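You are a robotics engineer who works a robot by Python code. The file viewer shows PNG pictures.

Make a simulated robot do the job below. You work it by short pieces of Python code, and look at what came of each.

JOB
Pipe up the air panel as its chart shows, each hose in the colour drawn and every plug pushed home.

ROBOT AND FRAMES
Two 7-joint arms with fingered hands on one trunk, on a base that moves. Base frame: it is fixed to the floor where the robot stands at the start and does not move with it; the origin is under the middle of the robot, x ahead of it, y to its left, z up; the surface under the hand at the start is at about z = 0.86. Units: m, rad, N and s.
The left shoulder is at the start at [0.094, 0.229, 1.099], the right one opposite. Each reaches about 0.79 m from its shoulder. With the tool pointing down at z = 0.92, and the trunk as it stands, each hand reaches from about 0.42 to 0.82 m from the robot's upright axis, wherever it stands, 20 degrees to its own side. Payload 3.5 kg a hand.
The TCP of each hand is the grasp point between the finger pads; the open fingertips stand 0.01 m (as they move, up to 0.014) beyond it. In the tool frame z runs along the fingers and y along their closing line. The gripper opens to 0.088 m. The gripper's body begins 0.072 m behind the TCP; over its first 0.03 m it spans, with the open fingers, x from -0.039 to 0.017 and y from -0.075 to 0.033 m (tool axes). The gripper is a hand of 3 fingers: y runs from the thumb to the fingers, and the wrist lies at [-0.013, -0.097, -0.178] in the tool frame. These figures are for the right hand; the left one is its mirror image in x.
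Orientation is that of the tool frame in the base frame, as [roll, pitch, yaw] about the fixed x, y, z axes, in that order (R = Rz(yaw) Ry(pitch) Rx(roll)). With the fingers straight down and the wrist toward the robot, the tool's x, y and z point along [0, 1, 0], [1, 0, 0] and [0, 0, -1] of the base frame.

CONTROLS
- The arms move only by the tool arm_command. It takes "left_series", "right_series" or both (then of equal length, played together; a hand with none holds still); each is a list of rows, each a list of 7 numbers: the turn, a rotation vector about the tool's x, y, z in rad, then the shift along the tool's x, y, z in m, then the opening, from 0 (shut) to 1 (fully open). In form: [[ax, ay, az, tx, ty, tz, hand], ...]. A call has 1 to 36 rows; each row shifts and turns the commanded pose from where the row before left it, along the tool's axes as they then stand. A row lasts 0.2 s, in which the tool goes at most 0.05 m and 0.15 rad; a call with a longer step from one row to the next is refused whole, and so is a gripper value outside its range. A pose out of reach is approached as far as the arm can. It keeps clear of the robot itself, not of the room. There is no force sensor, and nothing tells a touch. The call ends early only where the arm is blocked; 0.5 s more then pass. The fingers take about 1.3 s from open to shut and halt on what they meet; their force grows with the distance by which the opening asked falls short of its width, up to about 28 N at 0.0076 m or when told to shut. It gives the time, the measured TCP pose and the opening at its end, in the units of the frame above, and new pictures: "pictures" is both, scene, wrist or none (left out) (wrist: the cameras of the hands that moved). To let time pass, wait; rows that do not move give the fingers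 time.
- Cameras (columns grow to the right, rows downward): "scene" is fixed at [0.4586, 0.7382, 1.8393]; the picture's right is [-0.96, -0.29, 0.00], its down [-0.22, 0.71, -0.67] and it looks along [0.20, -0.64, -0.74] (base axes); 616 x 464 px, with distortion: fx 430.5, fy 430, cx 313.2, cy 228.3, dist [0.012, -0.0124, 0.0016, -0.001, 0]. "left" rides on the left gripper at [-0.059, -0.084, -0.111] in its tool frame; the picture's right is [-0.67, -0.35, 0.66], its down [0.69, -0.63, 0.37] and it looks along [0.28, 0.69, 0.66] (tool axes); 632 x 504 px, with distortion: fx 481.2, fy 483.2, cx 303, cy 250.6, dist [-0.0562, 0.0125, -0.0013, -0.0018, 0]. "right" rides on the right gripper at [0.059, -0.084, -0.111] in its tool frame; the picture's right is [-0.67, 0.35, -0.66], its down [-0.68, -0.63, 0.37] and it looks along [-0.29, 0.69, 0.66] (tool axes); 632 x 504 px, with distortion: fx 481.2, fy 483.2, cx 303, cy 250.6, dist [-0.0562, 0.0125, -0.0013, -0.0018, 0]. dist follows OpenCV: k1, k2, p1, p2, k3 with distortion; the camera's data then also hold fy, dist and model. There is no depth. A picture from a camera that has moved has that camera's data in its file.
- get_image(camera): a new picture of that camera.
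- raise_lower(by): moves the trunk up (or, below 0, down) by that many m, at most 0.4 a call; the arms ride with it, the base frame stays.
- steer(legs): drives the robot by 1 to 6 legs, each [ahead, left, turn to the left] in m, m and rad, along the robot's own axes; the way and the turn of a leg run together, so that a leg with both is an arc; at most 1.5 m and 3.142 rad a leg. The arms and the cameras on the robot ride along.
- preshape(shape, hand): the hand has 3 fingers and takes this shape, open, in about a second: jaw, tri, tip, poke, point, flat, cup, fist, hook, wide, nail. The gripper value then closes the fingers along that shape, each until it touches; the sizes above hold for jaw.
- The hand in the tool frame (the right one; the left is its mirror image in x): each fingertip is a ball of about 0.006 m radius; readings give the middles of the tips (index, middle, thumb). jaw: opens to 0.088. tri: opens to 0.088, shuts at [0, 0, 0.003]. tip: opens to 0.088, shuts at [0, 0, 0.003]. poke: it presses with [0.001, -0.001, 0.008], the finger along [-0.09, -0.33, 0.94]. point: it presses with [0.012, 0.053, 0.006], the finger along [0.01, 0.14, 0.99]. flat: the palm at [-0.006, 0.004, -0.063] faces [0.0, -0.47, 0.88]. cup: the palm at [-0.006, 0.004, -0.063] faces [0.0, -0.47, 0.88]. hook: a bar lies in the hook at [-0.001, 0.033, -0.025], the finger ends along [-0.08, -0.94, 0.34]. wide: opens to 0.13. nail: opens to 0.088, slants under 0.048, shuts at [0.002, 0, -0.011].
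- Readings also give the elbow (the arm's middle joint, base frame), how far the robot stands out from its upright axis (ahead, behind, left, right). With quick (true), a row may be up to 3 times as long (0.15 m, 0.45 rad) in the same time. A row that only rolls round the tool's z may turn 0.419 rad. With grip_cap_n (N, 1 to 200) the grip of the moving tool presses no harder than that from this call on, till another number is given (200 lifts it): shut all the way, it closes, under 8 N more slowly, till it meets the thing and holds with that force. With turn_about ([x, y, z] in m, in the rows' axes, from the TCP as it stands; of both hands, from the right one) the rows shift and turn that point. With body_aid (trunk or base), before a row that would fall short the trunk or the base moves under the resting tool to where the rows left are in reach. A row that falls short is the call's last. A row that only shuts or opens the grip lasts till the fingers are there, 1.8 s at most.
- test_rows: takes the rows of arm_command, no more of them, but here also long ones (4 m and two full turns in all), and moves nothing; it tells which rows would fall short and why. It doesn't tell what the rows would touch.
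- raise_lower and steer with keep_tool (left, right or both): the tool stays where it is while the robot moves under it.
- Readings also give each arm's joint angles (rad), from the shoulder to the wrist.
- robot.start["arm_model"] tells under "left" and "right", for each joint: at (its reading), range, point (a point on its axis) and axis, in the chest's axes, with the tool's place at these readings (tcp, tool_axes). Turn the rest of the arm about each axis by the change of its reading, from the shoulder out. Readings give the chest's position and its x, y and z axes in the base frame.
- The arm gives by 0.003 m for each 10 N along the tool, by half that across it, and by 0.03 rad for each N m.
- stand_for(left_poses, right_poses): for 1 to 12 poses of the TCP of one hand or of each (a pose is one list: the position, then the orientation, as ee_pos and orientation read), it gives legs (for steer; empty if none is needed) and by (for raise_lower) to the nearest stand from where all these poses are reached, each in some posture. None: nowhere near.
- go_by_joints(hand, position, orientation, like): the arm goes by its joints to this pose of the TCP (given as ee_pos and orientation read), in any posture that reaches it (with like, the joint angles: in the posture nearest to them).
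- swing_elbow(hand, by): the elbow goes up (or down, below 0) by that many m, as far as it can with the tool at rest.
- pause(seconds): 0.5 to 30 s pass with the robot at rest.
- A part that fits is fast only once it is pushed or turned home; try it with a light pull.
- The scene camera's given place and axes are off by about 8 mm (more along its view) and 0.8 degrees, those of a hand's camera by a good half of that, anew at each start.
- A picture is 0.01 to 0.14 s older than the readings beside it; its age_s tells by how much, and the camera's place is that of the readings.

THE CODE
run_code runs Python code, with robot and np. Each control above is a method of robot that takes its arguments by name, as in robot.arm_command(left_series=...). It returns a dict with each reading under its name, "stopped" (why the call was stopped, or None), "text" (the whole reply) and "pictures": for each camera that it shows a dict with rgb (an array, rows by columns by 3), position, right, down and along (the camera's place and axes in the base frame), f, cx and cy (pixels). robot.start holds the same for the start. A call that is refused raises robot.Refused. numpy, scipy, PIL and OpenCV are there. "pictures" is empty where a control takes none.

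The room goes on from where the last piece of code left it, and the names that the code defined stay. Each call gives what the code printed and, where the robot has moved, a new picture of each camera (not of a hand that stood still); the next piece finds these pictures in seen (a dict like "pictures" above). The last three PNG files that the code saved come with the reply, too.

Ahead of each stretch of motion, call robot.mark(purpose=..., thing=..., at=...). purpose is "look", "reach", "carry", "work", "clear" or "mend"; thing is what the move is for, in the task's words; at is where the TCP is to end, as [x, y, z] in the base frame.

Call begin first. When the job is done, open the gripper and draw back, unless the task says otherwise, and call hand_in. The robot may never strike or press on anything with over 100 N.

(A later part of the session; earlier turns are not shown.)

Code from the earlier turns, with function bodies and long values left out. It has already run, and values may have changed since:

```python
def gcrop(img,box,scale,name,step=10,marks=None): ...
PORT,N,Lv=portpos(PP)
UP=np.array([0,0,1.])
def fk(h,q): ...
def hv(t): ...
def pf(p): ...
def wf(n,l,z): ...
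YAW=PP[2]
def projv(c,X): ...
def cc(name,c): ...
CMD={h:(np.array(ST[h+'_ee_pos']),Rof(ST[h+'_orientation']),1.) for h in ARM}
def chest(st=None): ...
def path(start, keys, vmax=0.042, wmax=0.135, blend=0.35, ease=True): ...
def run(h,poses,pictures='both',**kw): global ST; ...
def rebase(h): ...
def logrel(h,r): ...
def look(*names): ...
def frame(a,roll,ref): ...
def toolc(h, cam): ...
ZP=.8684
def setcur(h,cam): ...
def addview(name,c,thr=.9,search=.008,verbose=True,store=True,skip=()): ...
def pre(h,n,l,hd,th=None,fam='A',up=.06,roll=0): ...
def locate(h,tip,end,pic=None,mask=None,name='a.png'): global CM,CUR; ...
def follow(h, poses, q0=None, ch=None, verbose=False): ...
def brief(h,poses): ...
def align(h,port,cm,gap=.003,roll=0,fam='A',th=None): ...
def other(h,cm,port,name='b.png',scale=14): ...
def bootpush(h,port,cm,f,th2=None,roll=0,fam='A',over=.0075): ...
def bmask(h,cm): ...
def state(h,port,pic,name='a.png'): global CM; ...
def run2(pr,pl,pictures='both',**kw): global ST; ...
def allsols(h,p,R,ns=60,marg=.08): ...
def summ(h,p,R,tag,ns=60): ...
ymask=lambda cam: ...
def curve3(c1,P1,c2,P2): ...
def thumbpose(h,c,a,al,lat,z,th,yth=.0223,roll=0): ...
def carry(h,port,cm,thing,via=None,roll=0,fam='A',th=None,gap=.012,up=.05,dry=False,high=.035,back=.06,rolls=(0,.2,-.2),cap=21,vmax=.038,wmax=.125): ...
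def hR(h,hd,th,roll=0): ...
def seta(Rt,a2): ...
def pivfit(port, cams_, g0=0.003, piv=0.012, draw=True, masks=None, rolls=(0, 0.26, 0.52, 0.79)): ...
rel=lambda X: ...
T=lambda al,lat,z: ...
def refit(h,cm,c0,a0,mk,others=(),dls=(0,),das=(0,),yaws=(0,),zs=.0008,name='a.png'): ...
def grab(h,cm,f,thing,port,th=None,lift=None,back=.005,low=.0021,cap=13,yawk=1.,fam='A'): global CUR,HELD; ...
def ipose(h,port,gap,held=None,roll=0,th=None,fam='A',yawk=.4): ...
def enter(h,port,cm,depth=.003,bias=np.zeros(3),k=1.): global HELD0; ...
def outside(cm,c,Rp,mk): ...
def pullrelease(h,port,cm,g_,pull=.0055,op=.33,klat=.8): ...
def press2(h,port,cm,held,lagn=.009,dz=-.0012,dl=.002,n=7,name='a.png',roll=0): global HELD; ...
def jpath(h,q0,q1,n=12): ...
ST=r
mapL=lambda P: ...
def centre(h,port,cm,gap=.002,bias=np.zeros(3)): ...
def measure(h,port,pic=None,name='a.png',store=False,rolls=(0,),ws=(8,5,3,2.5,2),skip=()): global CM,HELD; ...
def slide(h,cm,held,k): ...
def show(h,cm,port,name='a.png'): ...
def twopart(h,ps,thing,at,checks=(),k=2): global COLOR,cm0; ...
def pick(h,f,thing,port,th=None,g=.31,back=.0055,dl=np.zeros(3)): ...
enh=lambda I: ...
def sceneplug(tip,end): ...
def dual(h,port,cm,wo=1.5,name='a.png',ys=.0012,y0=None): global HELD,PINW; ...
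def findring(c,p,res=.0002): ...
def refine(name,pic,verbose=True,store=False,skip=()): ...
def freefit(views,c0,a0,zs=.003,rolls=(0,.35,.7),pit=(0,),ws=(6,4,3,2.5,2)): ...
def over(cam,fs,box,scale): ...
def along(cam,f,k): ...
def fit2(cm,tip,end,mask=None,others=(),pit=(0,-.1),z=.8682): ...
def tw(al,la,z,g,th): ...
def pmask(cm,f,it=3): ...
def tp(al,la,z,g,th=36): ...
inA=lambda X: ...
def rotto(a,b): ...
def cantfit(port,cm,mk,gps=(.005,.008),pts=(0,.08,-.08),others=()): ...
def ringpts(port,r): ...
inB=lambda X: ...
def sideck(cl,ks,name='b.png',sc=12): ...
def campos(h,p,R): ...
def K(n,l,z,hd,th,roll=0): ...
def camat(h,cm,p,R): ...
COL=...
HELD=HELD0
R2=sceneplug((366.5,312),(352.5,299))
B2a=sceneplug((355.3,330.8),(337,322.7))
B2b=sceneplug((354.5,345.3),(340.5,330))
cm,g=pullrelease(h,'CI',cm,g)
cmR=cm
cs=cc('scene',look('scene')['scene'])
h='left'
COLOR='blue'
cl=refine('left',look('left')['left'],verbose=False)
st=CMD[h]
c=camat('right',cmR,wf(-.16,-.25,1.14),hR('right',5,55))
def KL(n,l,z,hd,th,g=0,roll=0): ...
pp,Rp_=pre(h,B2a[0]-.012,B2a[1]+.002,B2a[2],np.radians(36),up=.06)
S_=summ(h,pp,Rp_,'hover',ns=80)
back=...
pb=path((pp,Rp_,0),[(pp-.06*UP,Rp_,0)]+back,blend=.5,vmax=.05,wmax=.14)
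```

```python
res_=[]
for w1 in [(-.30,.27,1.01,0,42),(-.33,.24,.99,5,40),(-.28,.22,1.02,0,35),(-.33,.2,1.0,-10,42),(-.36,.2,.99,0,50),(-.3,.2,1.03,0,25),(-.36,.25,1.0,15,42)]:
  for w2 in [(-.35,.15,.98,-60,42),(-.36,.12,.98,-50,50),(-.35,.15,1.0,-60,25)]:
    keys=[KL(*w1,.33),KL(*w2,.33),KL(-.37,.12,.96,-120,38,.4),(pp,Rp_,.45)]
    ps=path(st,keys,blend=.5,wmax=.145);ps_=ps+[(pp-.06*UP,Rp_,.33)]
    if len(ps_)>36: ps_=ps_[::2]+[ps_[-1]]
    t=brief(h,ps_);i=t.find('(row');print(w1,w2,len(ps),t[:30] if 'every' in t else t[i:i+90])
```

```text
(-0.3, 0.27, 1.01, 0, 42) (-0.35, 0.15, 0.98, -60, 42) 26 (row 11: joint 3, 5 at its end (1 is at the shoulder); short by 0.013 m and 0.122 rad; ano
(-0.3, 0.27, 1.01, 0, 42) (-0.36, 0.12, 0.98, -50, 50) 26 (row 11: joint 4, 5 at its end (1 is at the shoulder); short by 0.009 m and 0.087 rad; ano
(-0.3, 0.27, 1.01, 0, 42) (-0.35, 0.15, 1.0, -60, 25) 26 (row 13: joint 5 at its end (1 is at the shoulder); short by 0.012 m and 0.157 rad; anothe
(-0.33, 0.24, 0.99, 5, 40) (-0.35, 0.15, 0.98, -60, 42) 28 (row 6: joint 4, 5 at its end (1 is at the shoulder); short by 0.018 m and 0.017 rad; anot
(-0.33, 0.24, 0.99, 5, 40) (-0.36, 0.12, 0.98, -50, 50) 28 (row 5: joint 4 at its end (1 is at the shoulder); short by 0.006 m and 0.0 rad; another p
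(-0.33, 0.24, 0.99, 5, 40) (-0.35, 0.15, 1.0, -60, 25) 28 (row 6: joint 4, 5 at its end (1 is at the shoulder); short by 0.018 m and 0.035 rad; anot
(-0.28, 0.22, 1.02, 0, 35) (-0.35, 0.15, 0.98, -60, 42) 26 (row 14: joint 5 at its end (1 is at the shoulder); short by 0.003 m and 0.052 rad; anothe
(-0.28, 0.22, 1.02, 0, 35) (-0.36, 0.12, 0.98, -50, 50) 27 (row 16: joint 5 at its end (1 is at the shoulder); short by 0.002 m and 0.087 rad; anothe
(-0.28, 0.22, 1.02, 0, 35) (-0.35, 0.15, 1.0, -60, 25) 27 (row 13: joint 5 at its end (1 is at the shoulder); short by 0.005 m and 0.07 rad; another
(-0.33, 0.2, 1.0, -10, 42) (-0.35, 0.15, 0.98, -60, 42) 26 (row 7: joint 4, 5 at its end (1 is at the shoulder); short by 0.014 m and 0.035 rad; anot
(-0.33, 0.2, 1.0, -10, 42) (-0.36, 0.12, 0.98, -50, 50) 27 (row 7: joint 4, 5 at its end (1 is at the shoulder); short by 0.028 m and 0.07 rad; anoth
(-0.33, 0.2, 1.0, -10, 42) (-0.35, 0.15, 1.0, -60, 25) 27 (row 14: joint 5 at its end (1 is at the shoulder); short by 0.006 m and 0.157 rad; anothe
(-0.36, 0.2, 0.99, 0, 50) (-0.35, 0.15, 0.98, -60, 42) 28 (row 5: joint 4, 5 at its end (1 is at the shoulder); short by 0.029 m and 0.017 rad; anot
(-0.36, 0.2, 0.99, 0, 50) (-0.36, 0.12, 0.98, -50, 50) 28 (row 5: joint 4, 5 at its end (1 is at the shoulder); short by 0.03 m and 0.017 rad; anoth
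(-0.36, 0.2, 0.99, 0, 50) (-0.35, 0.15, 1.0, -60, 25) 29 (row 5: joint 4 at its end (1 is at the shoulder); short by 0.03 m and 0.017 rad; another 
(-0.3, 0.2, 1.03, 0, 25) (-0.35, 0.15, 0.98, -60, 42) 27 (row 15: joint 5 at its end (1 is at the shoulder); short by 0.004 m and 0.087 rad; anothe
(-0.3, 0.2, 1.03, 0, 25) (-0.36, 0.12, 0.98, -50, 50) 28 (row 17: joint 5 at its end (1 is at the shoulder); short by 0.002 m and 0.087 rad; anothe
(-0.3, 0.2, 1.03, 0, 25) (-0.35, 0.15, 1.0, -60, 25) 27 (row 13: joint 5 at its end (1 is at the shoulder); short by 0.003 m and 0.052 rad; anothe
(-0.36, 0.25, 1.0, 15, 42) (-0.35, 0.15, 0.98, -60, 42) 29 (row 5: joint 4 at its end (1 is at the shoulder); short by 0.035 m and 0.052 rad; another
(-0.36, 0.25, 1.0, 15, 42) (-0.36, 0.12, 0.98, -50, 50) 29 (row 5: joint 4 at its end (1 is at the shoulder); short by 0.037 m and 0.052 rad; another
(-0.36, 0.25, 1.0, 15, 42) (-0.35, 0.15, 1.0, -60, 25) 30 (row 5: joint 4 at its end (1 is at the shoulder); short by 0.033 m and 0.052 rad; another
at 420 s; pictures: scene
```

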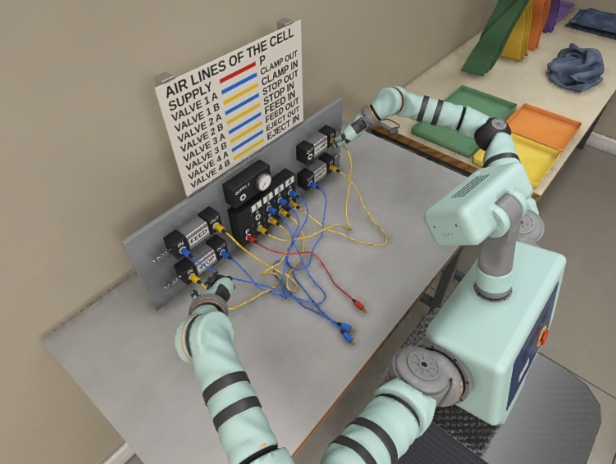

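```python
h='right';setcur(h,cmR);st=CMD[h]
for nm,pl in (('R2',R2),('B2a',(B2a[0],B2a[1],B2a[2]+360)),('B2b',B2b)):
  for th in (46,40,33,25,15):
    pp,Rp_=pre(h,pl[0],pl[1],pl[2],np.radians(th),up=.06)
    keys=[(st[0]+.05*UP-.03*N,st[1],.33),K(-.25,-.2,1.08,45,42),K(-.35,-.04,1.02,115,min(th,40)),(pp,Rp_,.33),(pp-.06*UP-.012*hv(np.radians(pl[2])+YAW)*-1,Rp_,.33)]
    ps=path(st,keys,blend=.5,vmax=.08,wmax=.2);t=brief(h,ps);i=t.find('(row');fo=follow(h,ps)
    print(nm,th,len(ps),t[:30] if 'every' in t else t[i:i+150],np.round(fo[-1][0],2),fo[-1][1],np.round(campos(h,pp-.06*UP,Rp_)[0],3))
```

```text
R2 46 18 every row is in reach [ 2.09  0.14 -1.92  1.21 -1.38  2.36 -1.34] True [-0.218  0.103  0.904]
R2 40 18 every row is in reach [ 2.11  0.17 -1.88  1.28 -1.39  2.28 -1.18] True [-0.222  0.103  0.917]
R2 33 18 every row is in reach [ 2.14  0.19 -1.84  1.36 -1.41  2.19 -1.02] True [-0.229  0.105  0.931]
R2 25 18 every row is in reach [ 2.17  0.2  -1.81  1.44 -1.45  2.12 -0.84] True [-0.239  0.106  0.946]
R2 15 18 every row is in reach [ 2.21  0.2  -1.79  1.53 -1.5   2.04 -0.63] True [-0.254  0.109  0.962]
B2a 46 20 (row 17: the arm would meet the robot's body; short by 0.011 m and 0.087 rad; no clear posture reaches the last pose from here; it does with the base  [ 2.29 -0.37 -2.3   0.7  -1.57  2.83 -2.25] False [-0.263  0.225  0.904]
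B2a 40 20 (row 18: the arm would meet the robot's body; short by 0.026 m and 0.209 rad; no clear posture reaches the last pose from here; it does with the base  [ 2.28 -0.27 -2.07  0.83 -1.58  2.61 -1.88] True [-0.268  0.224  0.917]
B2a 33 20 (row 18: the arm would meet the robot's body; short by 0.026 m and 0.209 rad; no clear posture reaches the last pose from here; it does with the base  [ 2.29 -0.2  -1.95  0.98 -1.57  2.43 -1.58] True [-0.275  0.223  0.931]
B2a 25 20 (row 18: the arm would meet the robot's body; short by 0.013 m and 0.105 rad; no clear posture reaches the last pose from here; it does with the base  [ 2.31 -0.14 -1.87  1.12 -1.58  2.28 -1.31] True [-0.284  0.22   0.946]
B2a 15 20 (row 18: the arm would meet the robot's body; short by 0.013 m and 0.105 rad; the last pose is in reach with the trunk moved by 0.05 m; with body_aid  [ 2.34 -0.1  -1.8   1.27 -1.61  2.15 -1.04] True [-0.299  0.217  0.962]
B2b 46 18 (row 17: the arm would meet the robot's body; short by 0.034 m and 0.087 rad; the last pose is in reach with the trunk moved by -0.05 m; with body_aid [ 2.09 -0.17 -1.89  0.81 -1.43  2.57 -1.43] True [-0.247  0.191  0.904]
B2b 40 18 (row 17: the arm would meet the robot's body; short by 0.012 m and 0.035 rad; another posture of the arm reaches the last pose; with body_aid the robo [ 2.12 -0.15 -1.85  0.9  -1.4   2.45 -1.24] True [-0.252  0.192  0.917]
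B2b 33 18 (row 17: the arm would meet the robot's body; short by 0.012 m and 0.035 rad; another posture of the arm reaches the last pose; with body_aid the robo [ 2.16 -0.12 -1.8   0.98 -1.41  2.34 -1.07] True [-0.258  0.193  0.931]
B2b 25 18 (row 17: the arm would meet the robot's body; short by 0.012 m and 0.035 rad; another posture of the arm reaches the last pose; with body_aid the robo [ 2.2  -0.11 -1.77  1.06 -1.42  2.26 -0.89] True [-0.268  0.195  0.946]
B2b 15 18 (row 17: the arm would meet the robot's body; short by 0.024 m and 0.07 rad; another posture of the arm reaches the last pose; with body_aid the robot [ 2.25 -0.12 -1.75  1.14 -1.47  2.18 -0.7 ] True [-0.283  0.199  0.962]
at 420 s; pictures: scene
```

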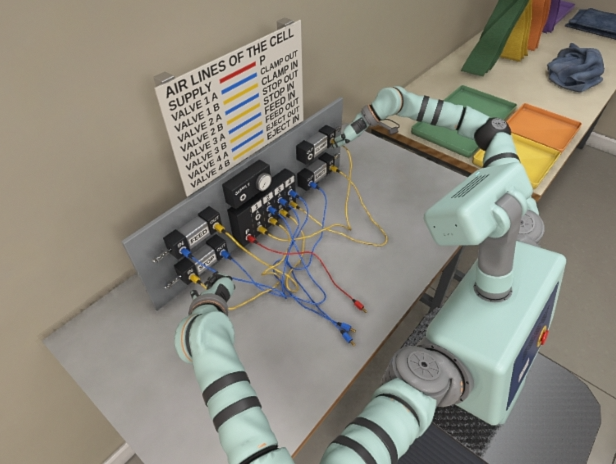

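```python
print({k:ST[k] for k in ST if 'stand' in k or 'base' in k or 'out' in k},YAW)
for dl_ in (.12,.17):
 for nm,pl in (('B2a',(B2a[0],B2a[1]-dl_,B2a[2]+360)),('B2b',(B2b[0],B2b[1]-dl_,B2b[2]))):
  for th in (46,38):
    pp,Rp_=pre(h,pl[0],pl[1],pl[2],np.radians(th),up=.06)
    keys=[(st[0]+.05*UP-.03*N,st[1],.33),K(-.25,-.2,1.08,45,42),K(-.35,-.1,1.02,115,min(th,40)),(pp,Rp_,.33),(pp-.06*UP+.025*hv(np.radians(pl[2])+YAW),Rp_,.33)]
    ps=path(st,keys,blend=.5,vmax=.08,wmax=.2);t=brief(h,ps);i=t.find('(row');fo=follow(h,ps)
    print(dl_,nm,th,len(ps),t[:30] if 'every' in t else t[i:i+150],np.round(fo[-1][0],2),fo[-1][1])
print(ST['text'][:1500])
```

```text
{"right joints allow a turn about the tool's z of": [0.524, -4.014], 'stands out': [0.691, 0.242, 0.592, 0.531]} -0.3940132729758151
0.12 B2a 46 20 every row is in reach [ 2.21  0.17 -1.97  1.5  -1.48  2.26 -1.48] True
0.12 B2a 38 20 every row is in reach [ 2.22  0.22 -1.91  1.6  -1.5   2.16 -1.27] True
0.12 B2b 46 18 every row is in reach [ 2.03  0.29 -1.8   1.51 -1.31  2.15 -0.99] True
0.12 B2b 38 18 every row is in reach [ 2.06  0.3  -1.77  1.58 -1.34  2.08 -0.82] True
0.17 B2a 46 20 every row is in reach [ 2.19  0.32 -1.98  1.69 -1.51  2.19 -1.4 ] True
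0.17 B2a 38 20 every row is in reach [ 2.2   0.37 -1.92  1.78 -1.54  2.1  -1.2 ] True
0.17 B2b 46 18 every row is in reach [ 2.    0.45 -1.81  1.69 -1.34  2.11 -0.96] True
0.17 B2b 38 18 every row is in reach [ 2.03  0.46 -1.78  1.76 -1.37  2.04 -0.79] True
time: 419.7
left_ee_pos: [0.816, 0.3247, 1.1204]
left_orientation: [-3.138, -1.044, -0.389]
left_opening: 0.0295
left_shape: tip
left_fingertips: [[0.0003, 0.0209, 0.0029], [0.0068, -0.0036, -0.0403], [0.0, -0.0208, 0.0034]]
left_joint angles: [1.836, 2.023, -1.363, 1.963, 2.681, -0.74, -1.644]
left_elbow: [0.4883, 0.6439, 1.1766]
right_ee_pos: [0.7111, -0.3247, 1.0482]
right_orientation: [-3.139, 0.755, 2.754]
right_opening: 0.0272
right_shape: tip
right_fingertips: [[-0.0009, 0.02, 0.0035], [-0.0074, -0.0031, -0.0418], [0.0004, -0.021, 0.0024]]
right_joint angles: [1.777, 1.384, -1.349, 1.347, -1.1, 0.977, 1.239]
right_elbow: [0.2803, -0.332, 1.1548]
right joints allow a turn about the tool's z of: [0.524, -4.014]
trunk travel left (down, up): [-0.155, 0.3]
robot x, y, heading: [0.1913, 0.2034, -0.388]
stands out: [0.691, 0.242, 0.592, 0.531]
chest position: [0.233, 0.1859, 1.0733]
chest axes: [[0.8993, -0.3676, -0.2369], [0.3783, 0.9257, -0.0003], [0.2194, -0.0894, 0.9715]]
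at 420 s; pictures: scene
```

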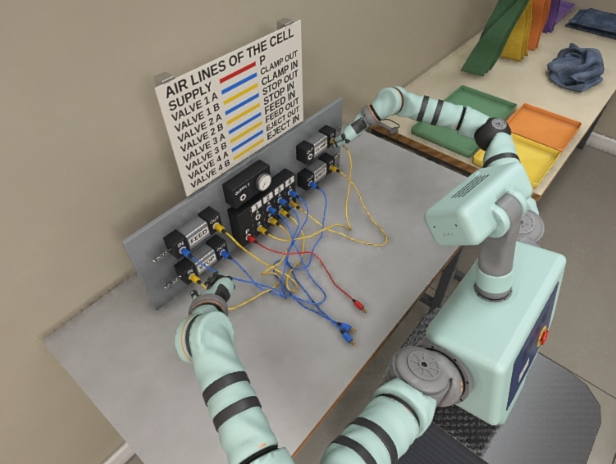

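```python
robot.mark(purpose='clear',thing='plug in CLAMP IN',at=list(wf(-.22,-.25,1.08)))
ps=path(st,[(st[0]+.05*UP-.03*N,st[1],.33),(K(-.22,-.25,1.08,40,42)[0],hR(h,40,42),.33)],blend=.5,wmax=.14)
r=run(h,ps,pictures='wrist');logrel(h,r)
robot.mark(purpose='reach',thing='red hose plug for SUPPLY',at=list(wf(R2[0],R2[1],ZP)))
r=robot.steer(legs=[[0,.13,0]],keep_tool='left');ST=r;print(r['text'][:1200])
rebase('right');rebase('left');print(pf(CMD['right'][0]),pf(CMD['left'][0]))
pk=look('left','right');print(addview('left',pk['left'],store=False));cl=refine('left',pk['left'])
```

```text
right t 421.8 rows 8 stopped None err n,l,z mm [ 1.1 -1.6  1.5] rot mrad [-5.2  0.   0.4] open 0.0274 q [ 1.76  1.73 -1.24  1.79 -0.85  1.49  0.61]
time: 425.1
left_ee_pos: [0.8171, 0.3232, 1.121]
left_orientation: [-3.141, -1.045, -0.388]
left_opening: 0.0295
left_shape: tip
left_fingertips: [[0.0003, 0.0209, 0.0029], [0.0068, -0.0036, -0.0403], [0.0, -0.0208, 0.0034]]
left_joint angles: [1.848, 1.791, -1.225, 2.192, 1.918, -0.614, -0.801]
left_elbow: [0.5972, 0.7346, 1.1828]
right_ee_pos: [0.589, -0.0936, 1.0839]
right_orientation: [3.134, 0.733, -2.84]
right_opening: 0.0274
right_shape: tip
right_fingertips: [[-0.0009, 0.02, 0.0035], [-0.0068, -0.0032, -0.0385], [0.0004, -0.021, 0.0024]]
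right_joint angles: [1.756, 1.73, -1.239, 1.789, -0.853, 1.492, 0.613]
right_elbow: [0.2257, -0.219, 1.174]
trunk travel left (down, up): [-0.156, 0.298]
robot x, y, heading: [0.2413, 0.3231, -0.394]
stands out: [0.545, 0.242, 0.583, 0.579]
chest position: [0.2828, 0.3074, 1.0745]
chest axes: [[0.8992, -0.3691, -0.2351], [0.3799, 0.925, 0.0007], [0.2172, -0.0899, 0.972]]
[-0.222  -0.1232  1.0839] [-0.1714  0.3492  1.121 ]
left ports l,z offsets mm: S(0.5,0.3;1.00) 1A(0.4,0.1;1.00) CO(-0.6,-0.1;0.76)
{'S': array([290.7598, 193.9238]), '1A': array([370.0839, 130.9779]), 'CO': array([240.5288,  74.1328])}
left ['S', '1A', 'CO'] pose corr [-0.1 -0.8  0.5 -0.9  0.3 -0.6] res px [0.1  0.02 0.1 ]
at 425 s; pictures: scene, right
```

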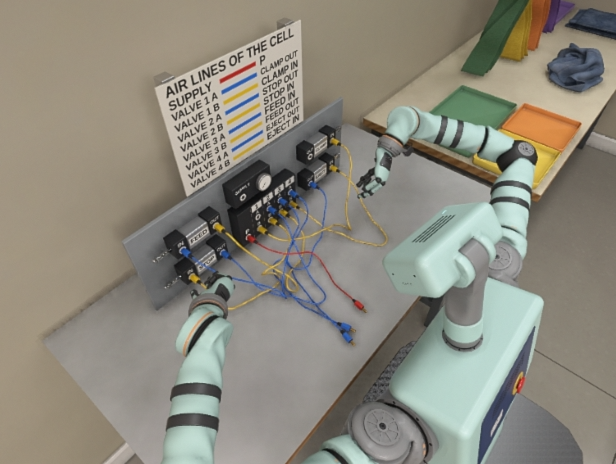

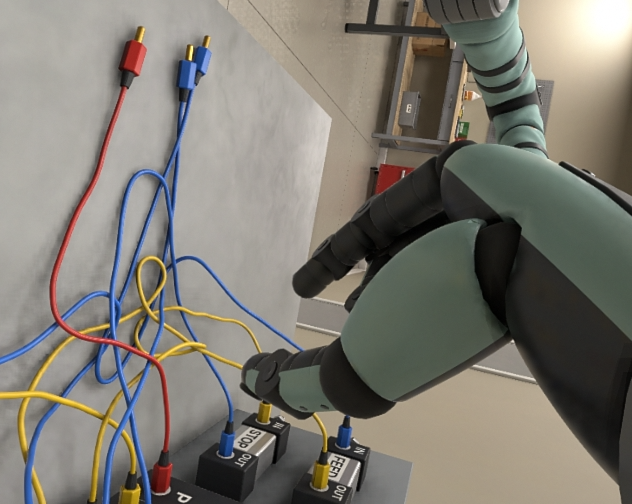

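```python
cmR=refine('right',pk['right']);cs=cc('scene',look('scene')['scene'])
gcrop(cmR['rgb'],(0,130,300,490),3.6,'a.png');gcrop(cs['rgb'],(250,205,375,350),8,'b.png');gcrop(cmR['rgb'],(100,15,240,190),6,'c.png')
```

```text
right no ports
at 425 s; pictures: a.png, b.png, c.png
```

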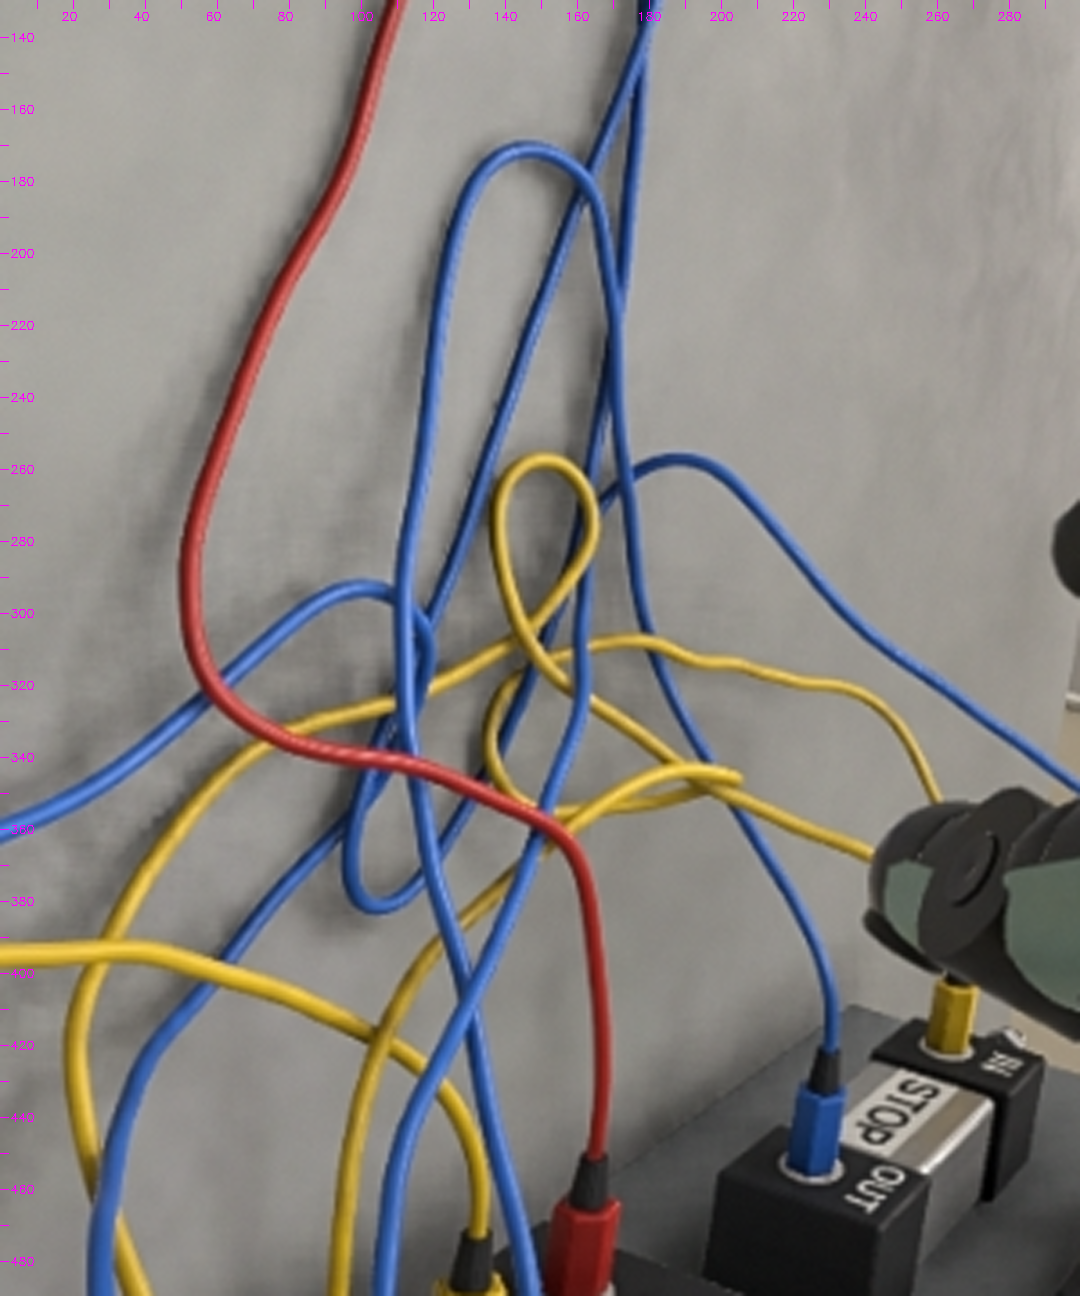

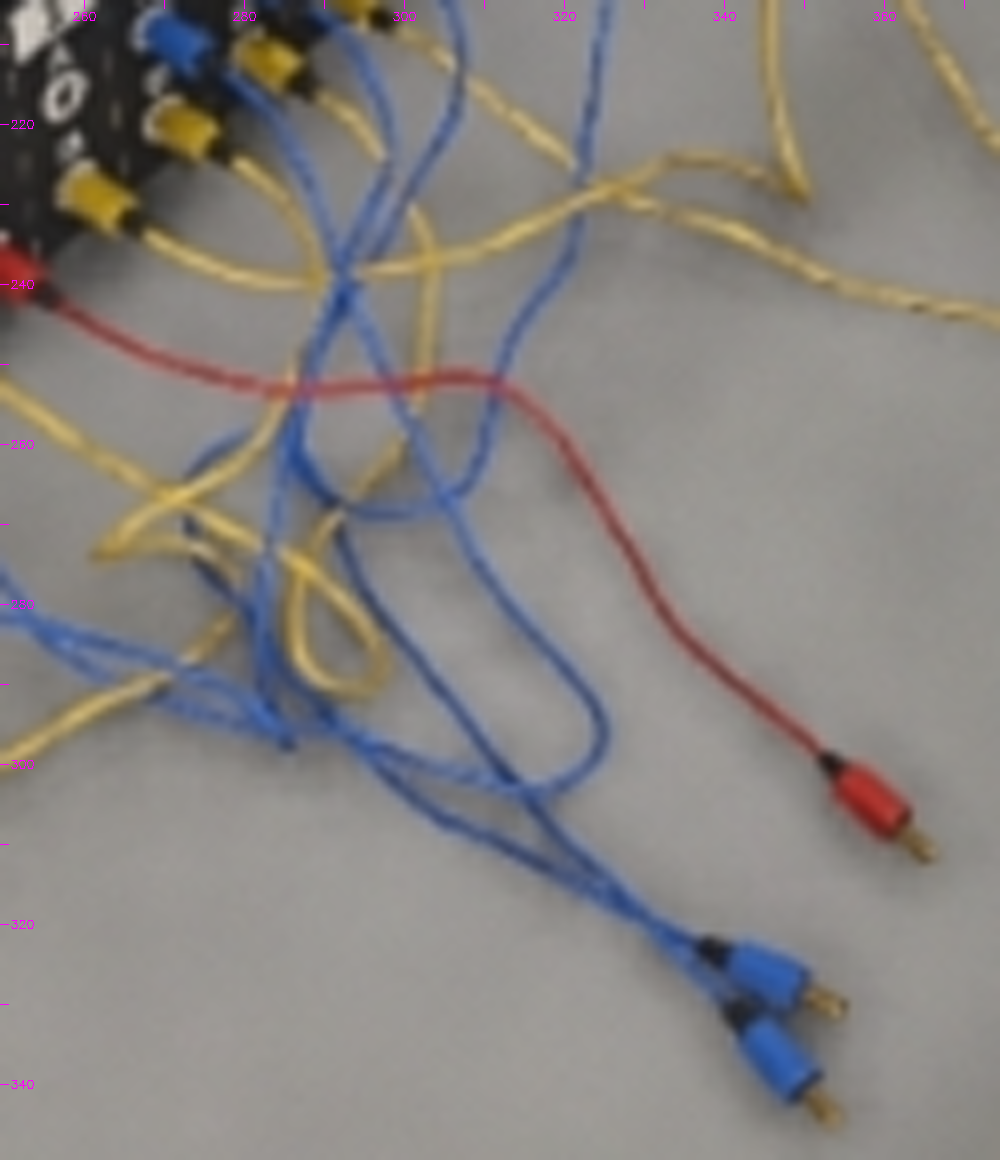

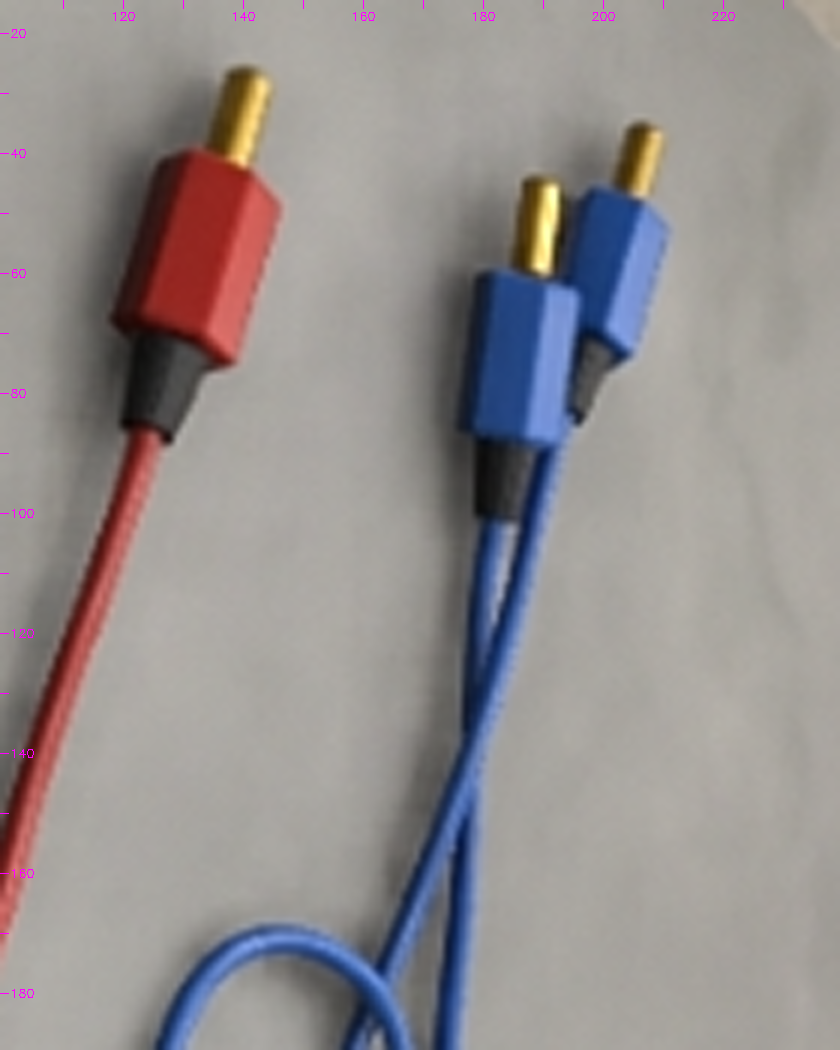

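```python
print('B3');curve3(cmR,[(112,300),(118,240),(128,185),(146,171),(165,185),(171,230)],cs,[(300,255),(305,267),(313,281),(322,290),(325,297),(320,303),(310,302),(300,299),(290,295)])
print('FO');curve3(cmR,[(145,305),(138,275),(150,257),(164,272)],cs,[(280,271),(287,275),(295,282),(297,288),(293,291),(287,286),(286,278),(290,271)])
print('B4');curve3(cmR,[(155,345),(161,300),(166,268),(190,257),(230,295)],cs,[(288,250),(285,265),(282,282),(283,293),(286,297),(278,292),(262,285),(250,281)])
print('red');curve3(cmR,[(165,400),(152,358),(100,340),(55,310),(65,240)],cs,[(256,242),(270,250),(288,253),(308,252),(316,256),(325,270),(334,283),(352,299)])
def fitview(cm,tip,end,col,others=()):
    global COLOR;COLOR=col;return fit2(cm,tip,end,z=.8675,others=others,pit=(0,))
fR2=fitview(cmR,(141,27),(123.5,86),'red');fa=fitview(cmR,(190,45),(182,100),'blue');fb_=fitview(cmR,(207,36),(196,84),'blue')
```

```text
B3
[112 300] [-0.1684  0.042   0.8834] 0.1
[118 240] [-0.2139  0.0586  0.8677] 0.1
[128 185] [-0.26    0.0688  0.8613] 0.1
[146 171] [-0.2745  0.0797  0.8689] 0.0
[165 185] [-0.2662  0.1095  0.8696] 0.1
[171 230] [-0.2291  0.0779  0.9037] 0.1
FO
[145 305] [-0.1553  0.1024  0.8727] 0.0
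[138 275] [-0.1823  0.0947  0.8661] 0.1
[150 257] [-0.1991  0.1053  0.8684] 0.4
[164 272] [-0.1856  0.122   0.8747] 0.1
B4
[155 345] [-0.1317  0.0743  0.9076] 0.0
[161 300] [-0.1587  0.1221  0.876 ] 0.0
[166 268] [-0.1864  0.1419  0.8633] 0.1
[190 257] [-0.2009  0.1521  0.8822] 0.1
[230 295] [-0.177   0.1307  0.9422] 0.1
red
[165 400] [-0.0842  0.0832  0.9197] 0.1
[152 358] [-0.1266  0.0575  0.9174] 0.1
[100 340] [-0.1436  0.0181  0.8967] 0.1
[ 55 310] [-0.1646 -0.0077  0.876 ] 0.1
[ 65 240] [-0.2123  0.0052  0.8641] 0.0
score 84 [-0.3573  0.0428  0.8675] heading 169.5 pitch -0.0 tip z 0.8675
score 57 [-0.3706  0.1198  0.8676] heading -161.7 pitch 8.6 tip z 0.8716
score 39 [-0.3725  0.1199  0.8676] heading 178.1 pitch -5.1 tip z 0.8652
at 425 s; pictures: none, as the robot has not moved
```

```python
h='right';COLOR='red';setcur(h,cmR);st=CMD[h]
pp,Rp_=pre(h,-.3573,.0428,169.5,np.radians(45),up=.06)
keys=[(K(-.32,-.03,1.02,110,43)[0],hR(h,110,43),.33),(pp,Rp_,.33)]
ps=path(st,keys,blend=.5,wmax=.145);print(len(ps),brief(h,ps+[(pp-.06*UP,Rp_,.33)]))
r=run(h,ps,pictures='wrist');logrel(h,r);cm=refine(h,r['pictures'][h]);CM=cm
U=projv(cm,np.array([fR2[0]+fR2[1][:,0]*k for k in (.0255,-.0236)]));print(U)
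cm,f=locate(h,U[0],U[1],r['pictures'][h],name='a.png')
```

```text
17 every row is in reach
right t 428.9 rows 17 stopped None err n,l,z mm [-1.5  0.6 -1.1] rot mrad [-2.8 -0.6  4.8] open 0.0274 q [ 2.01  0.65 -1.74  1.67 -1.7   2.54 -1.33]
right no ports
[[159.1064 334.5373]
 [128.1855 243.9278]]
right no ports
plug n,l,z [-0.3556  0.0408  0.8675] heading 170.5 pitch -0.3 edges 187 rms 0.28
at 429 s; pictures: scene, right, a.png
```

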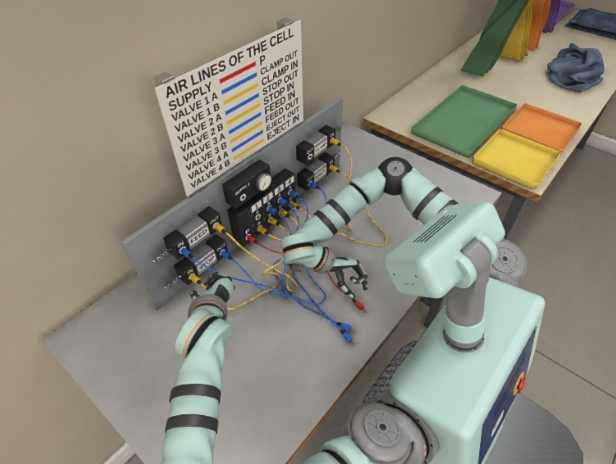

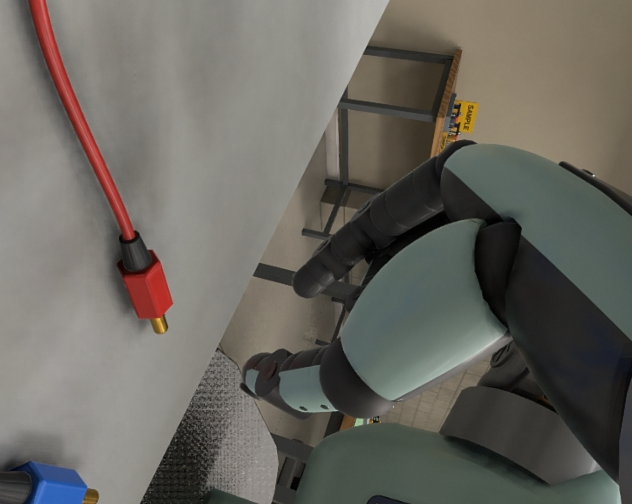

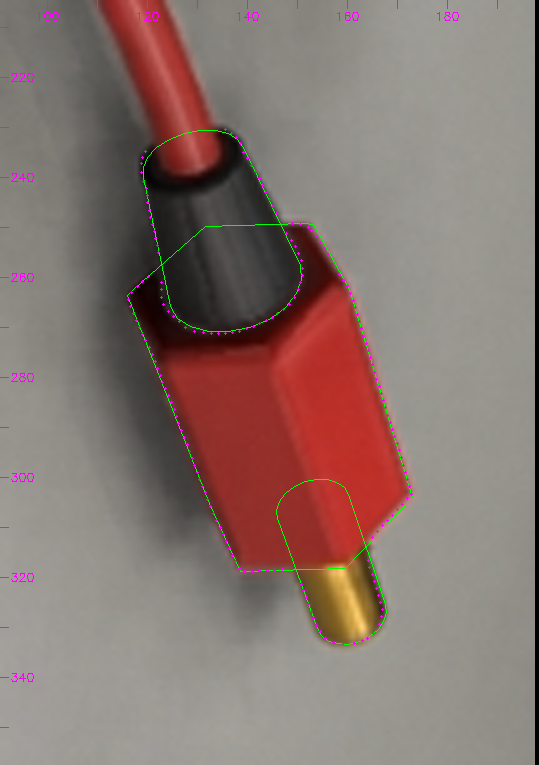

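```python
YFIX=None;f_=(np.r_[f[0][:2],.8684],f[1])
cm,fb=pick(h,f_,'red hose plug','S',np.radians(46),g=.31,back=.0052)
```

```text
right t 430.0 rows 4 stopped None err n,l,z mm [ 0.4 -0.4  1.3] rot mrad [4.8 0.9 2.2] open 0.0269 q [ 1.89  0.6  -1.76  1.62 -1.74  2.43 -1.3 ]
[[-0.0009, 0.02, 0.0035], [-0.0068, -0.0032, -0.0385], [-0.0003, -0.0195, 0.0034]] [0.5353, 0.1045, 0.8694]
edges [112] rms [0.27]
plug vs tips: ahead 5.7 left -1.0 up 0.5 yaw 0.7 plug z 0.8673612661496878
right t 432.2 rows 9 stopped None err n,l,z mm [ 0.8 -0.8  0.3] rot mrad [ 3.9  3.9 -0.6] open 0.0098 q [ 1.96  0.62 -1.76  1.65 -1.71  2.48 -1.33]
[[0.0018, 0.0091, 0.0031], [-0.0064, -0.0018, -0.0485], [0.0003, -0.0138, 0.0021]]
right no ports
in tool c [-4.  -4.4  4.9] a [-0.695  0.048  0.718] tilt 45.9 | vs tips: ahead 5.0 up 2.0 lat -2.0 score 33 edges 80 pin edges 6 pin px out/miss/in (0, 0, 26)
pinch y mm -4.6
at 432 s; pictures: scene, right, b.png, a.png
```

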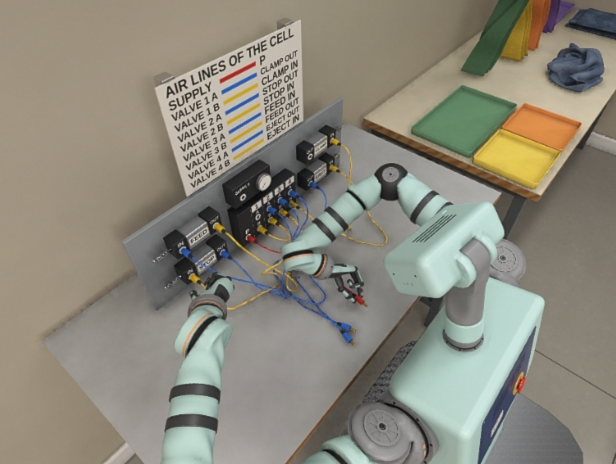

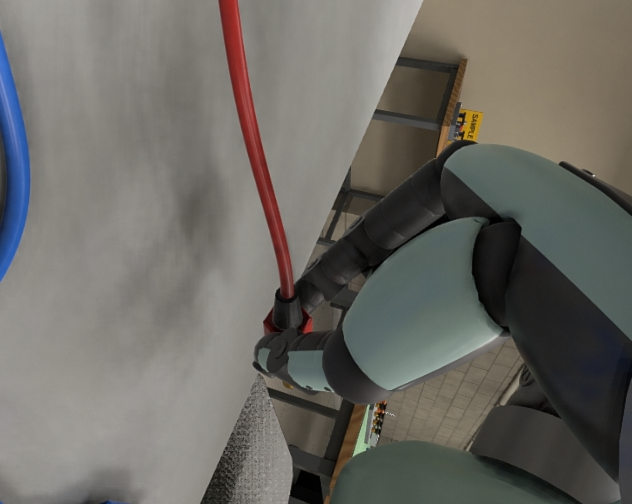

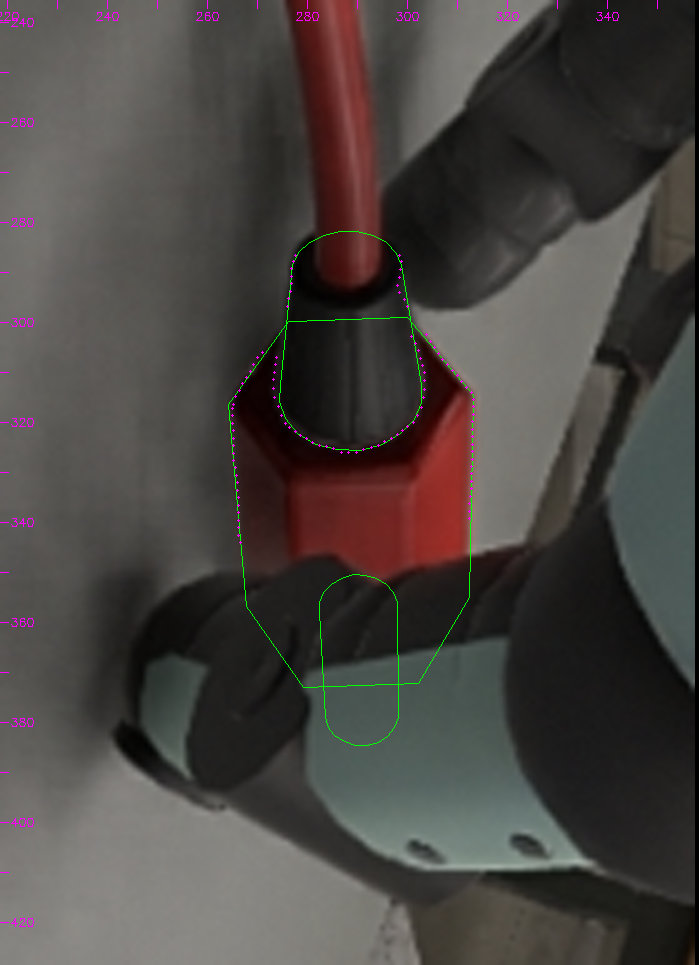

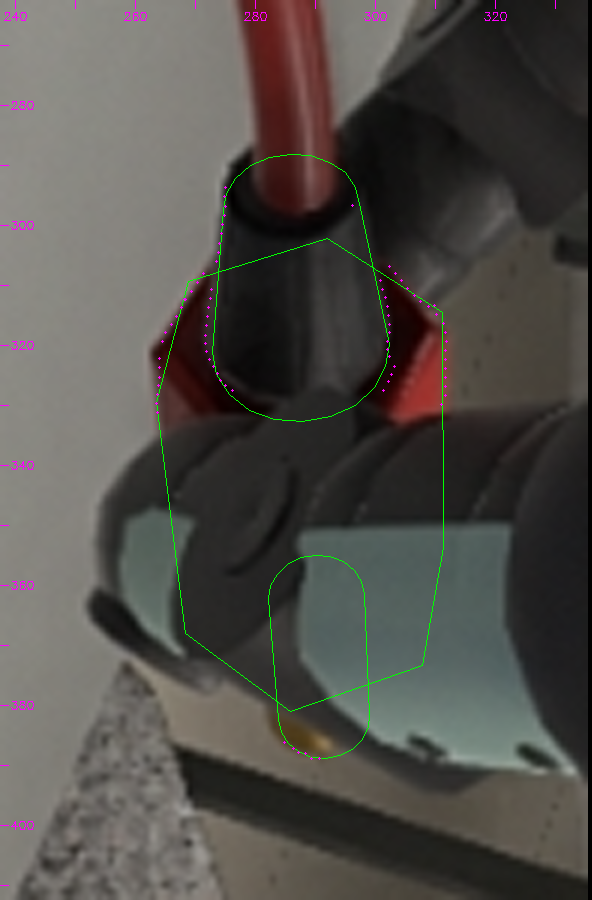

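```python
p,R=toolc(h,cm);a=R@HELD[1][:,0];HELD=(HELD[0]+np.array([-.001,.002,.002]),R.T@frame(a,np.arctan2(fb[1][2,1],fb[1][:,1]@np.cross(UP,fb[1][:,0])),UP));YFIX=-.002
cm,_=measure(h,None,cm if False else None,rolls=(0,.1,-.1),name='c.png')
via=[K(-.335,.045,1.0,150,46),K(-.25,.065,1.09,70,46)]
c2=carry(h,'S',cm,'red hose plug to SUPPLY',via=via,back=.06,high=.012,cap=19,vmax=.036,wmax=.13)
if c2 is not None:
    cm=c2;cl=other(h,cm,'S')
```

```text
right no ports
in tool c [-4.5 -2.9  6.5] a [-0.694  0.029  0.72 ] tilt 46.0 | vs tips: ahead 6.6 up 1.3 lat -0.5 score 50 edges 81 pin edges 8 pin px out/miss/in (0, 0, 29)
slid along the ray mm 2.1
26 every row is in reach
right t 437.8 rows 26 stopped None err n,l,z mm [-0.1  2.   0.3] rot mrad [-1.2  0.6 -2.8] open 0.0079 q [ 2.33  0.99 -1.91  1.58 -1.28  0.44  2.21]
[[0.0013, 0.0079, 0.0037], [-0.0076, -0.0013, -0.0491], [0.0001, -0.0123, 0.0021]]
right ['S', '1A', 'FO', 'P', 'SO'] pose corr [ 0.1  1.  -0.4  0.1 -0.5  0.9] res px [0.05 0.05 0.04 0.17 0.1 ]
in tool c [-6.  -1.6  7.7] a [-0.812  0.008  0.583] tilt 35.7 | vs tips: ahead 8.3 up 0.0 lat 0.6 score 48 edges 78 pin edges 5 pin px out/miss/in (0, 0, 53)
slid along the ray mm -0.6
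pin tip from port n,l,z mm [-12.15   0.94   6.32] axis yaw,pitch deg [-0.  10.2]
px per mm n,l,z [array([0.26, 0.79]), array([0.36, 0.59]), array([-0.97,  0.43])]
at 438 s; pictures: scene, right, c.png, a.png, b.png
```

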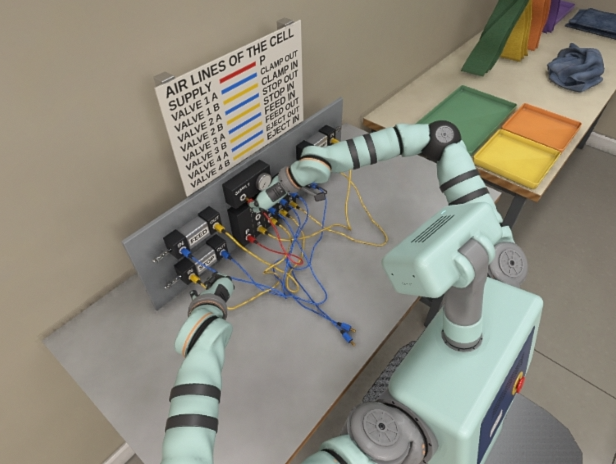

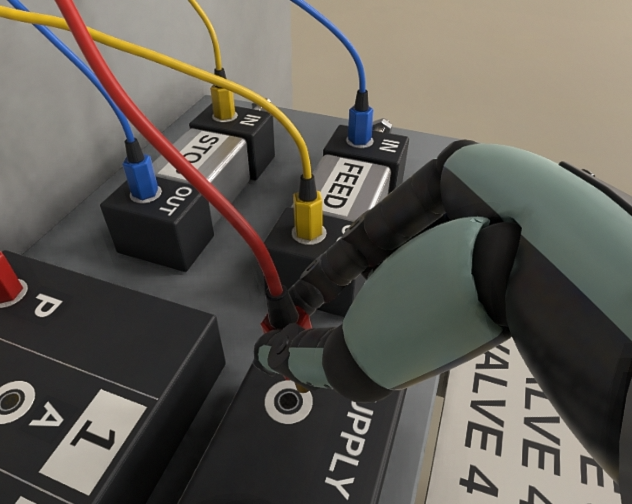

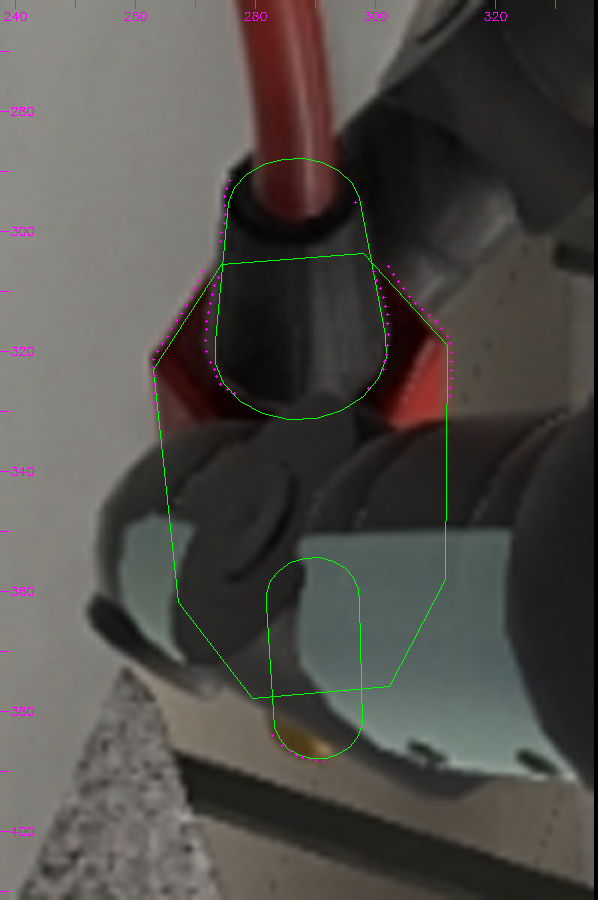

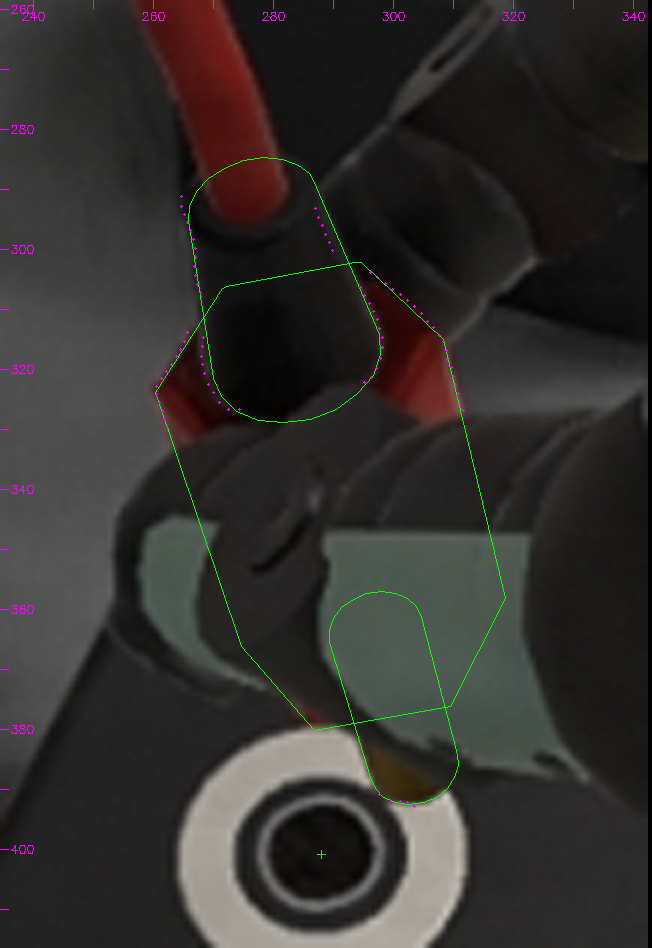

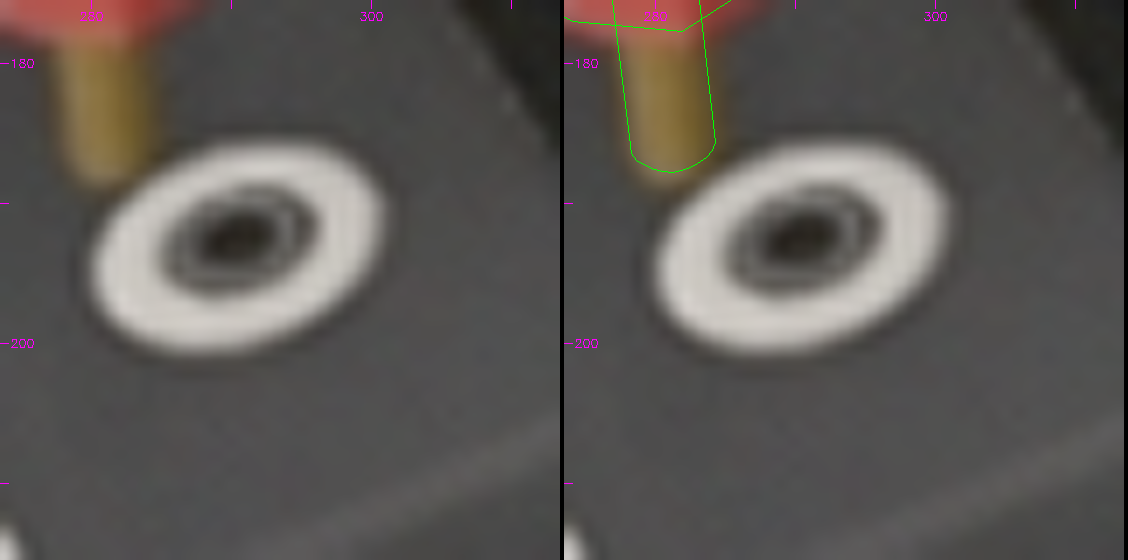

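```python
HELD=slide(h,cm,HELD,.001);dual(h,'S',cm,ys=.003,y0=-.0014,name='c.png')
ct,at=HELD[0],HELD[1][:,0];YFIX=(ct-at*((ct-[0,0,.003])@at))[1];print(YFIX)
cm=align(h,'S',cm,gap=.004);cl=other(h,cm,'S')
```

```text
edges [77, 53] rms [0.36, 0.5]
tip [-11.5   1.4   6.7] yaw,pitch [-0.6 11.4] c [-6.1675 -1.207   7.9373]
-0.0011803891447400023
right t 439.8 rows 5 stopped None err n,l,z mm [-1.3 -0.9 -0.4] rot mrad [-5.3 -0.3  3.2] open 0.0073 q [ 2.23  0.94 -1.75  1.37 -1.09  0.76  1.9 ]
right ['S', '1A', 'FO', 'P', 'SO'] pose corr [ 0.5  0.6  0.2  0.2 -0.1 -1. ] res px [0.01 0.05 0.05 0.17 0.03]
in tool c [-6.4 -1.5  7.9] a [-0.838 -0.017  0.546] tilt 33.1 | vs tips: ahead 8.4 up 0.1 lat 0.5 score 58 edges 88 pin edges 5 pin px out/miss/in (0, 0, 42)
slid along the ray mm 0.5
pin tip from port n,l,z mm [-4.38 -0.86  1.06] axis yaw,pitch deg [-0.9  1.6]
px per mm n,l,z [array([0.26, 0.79]), array([0.36, 0.59]), array([-0.97,  0.43])]
at 440 s; pictures: scene, right, c.png, a.png, b.png
```

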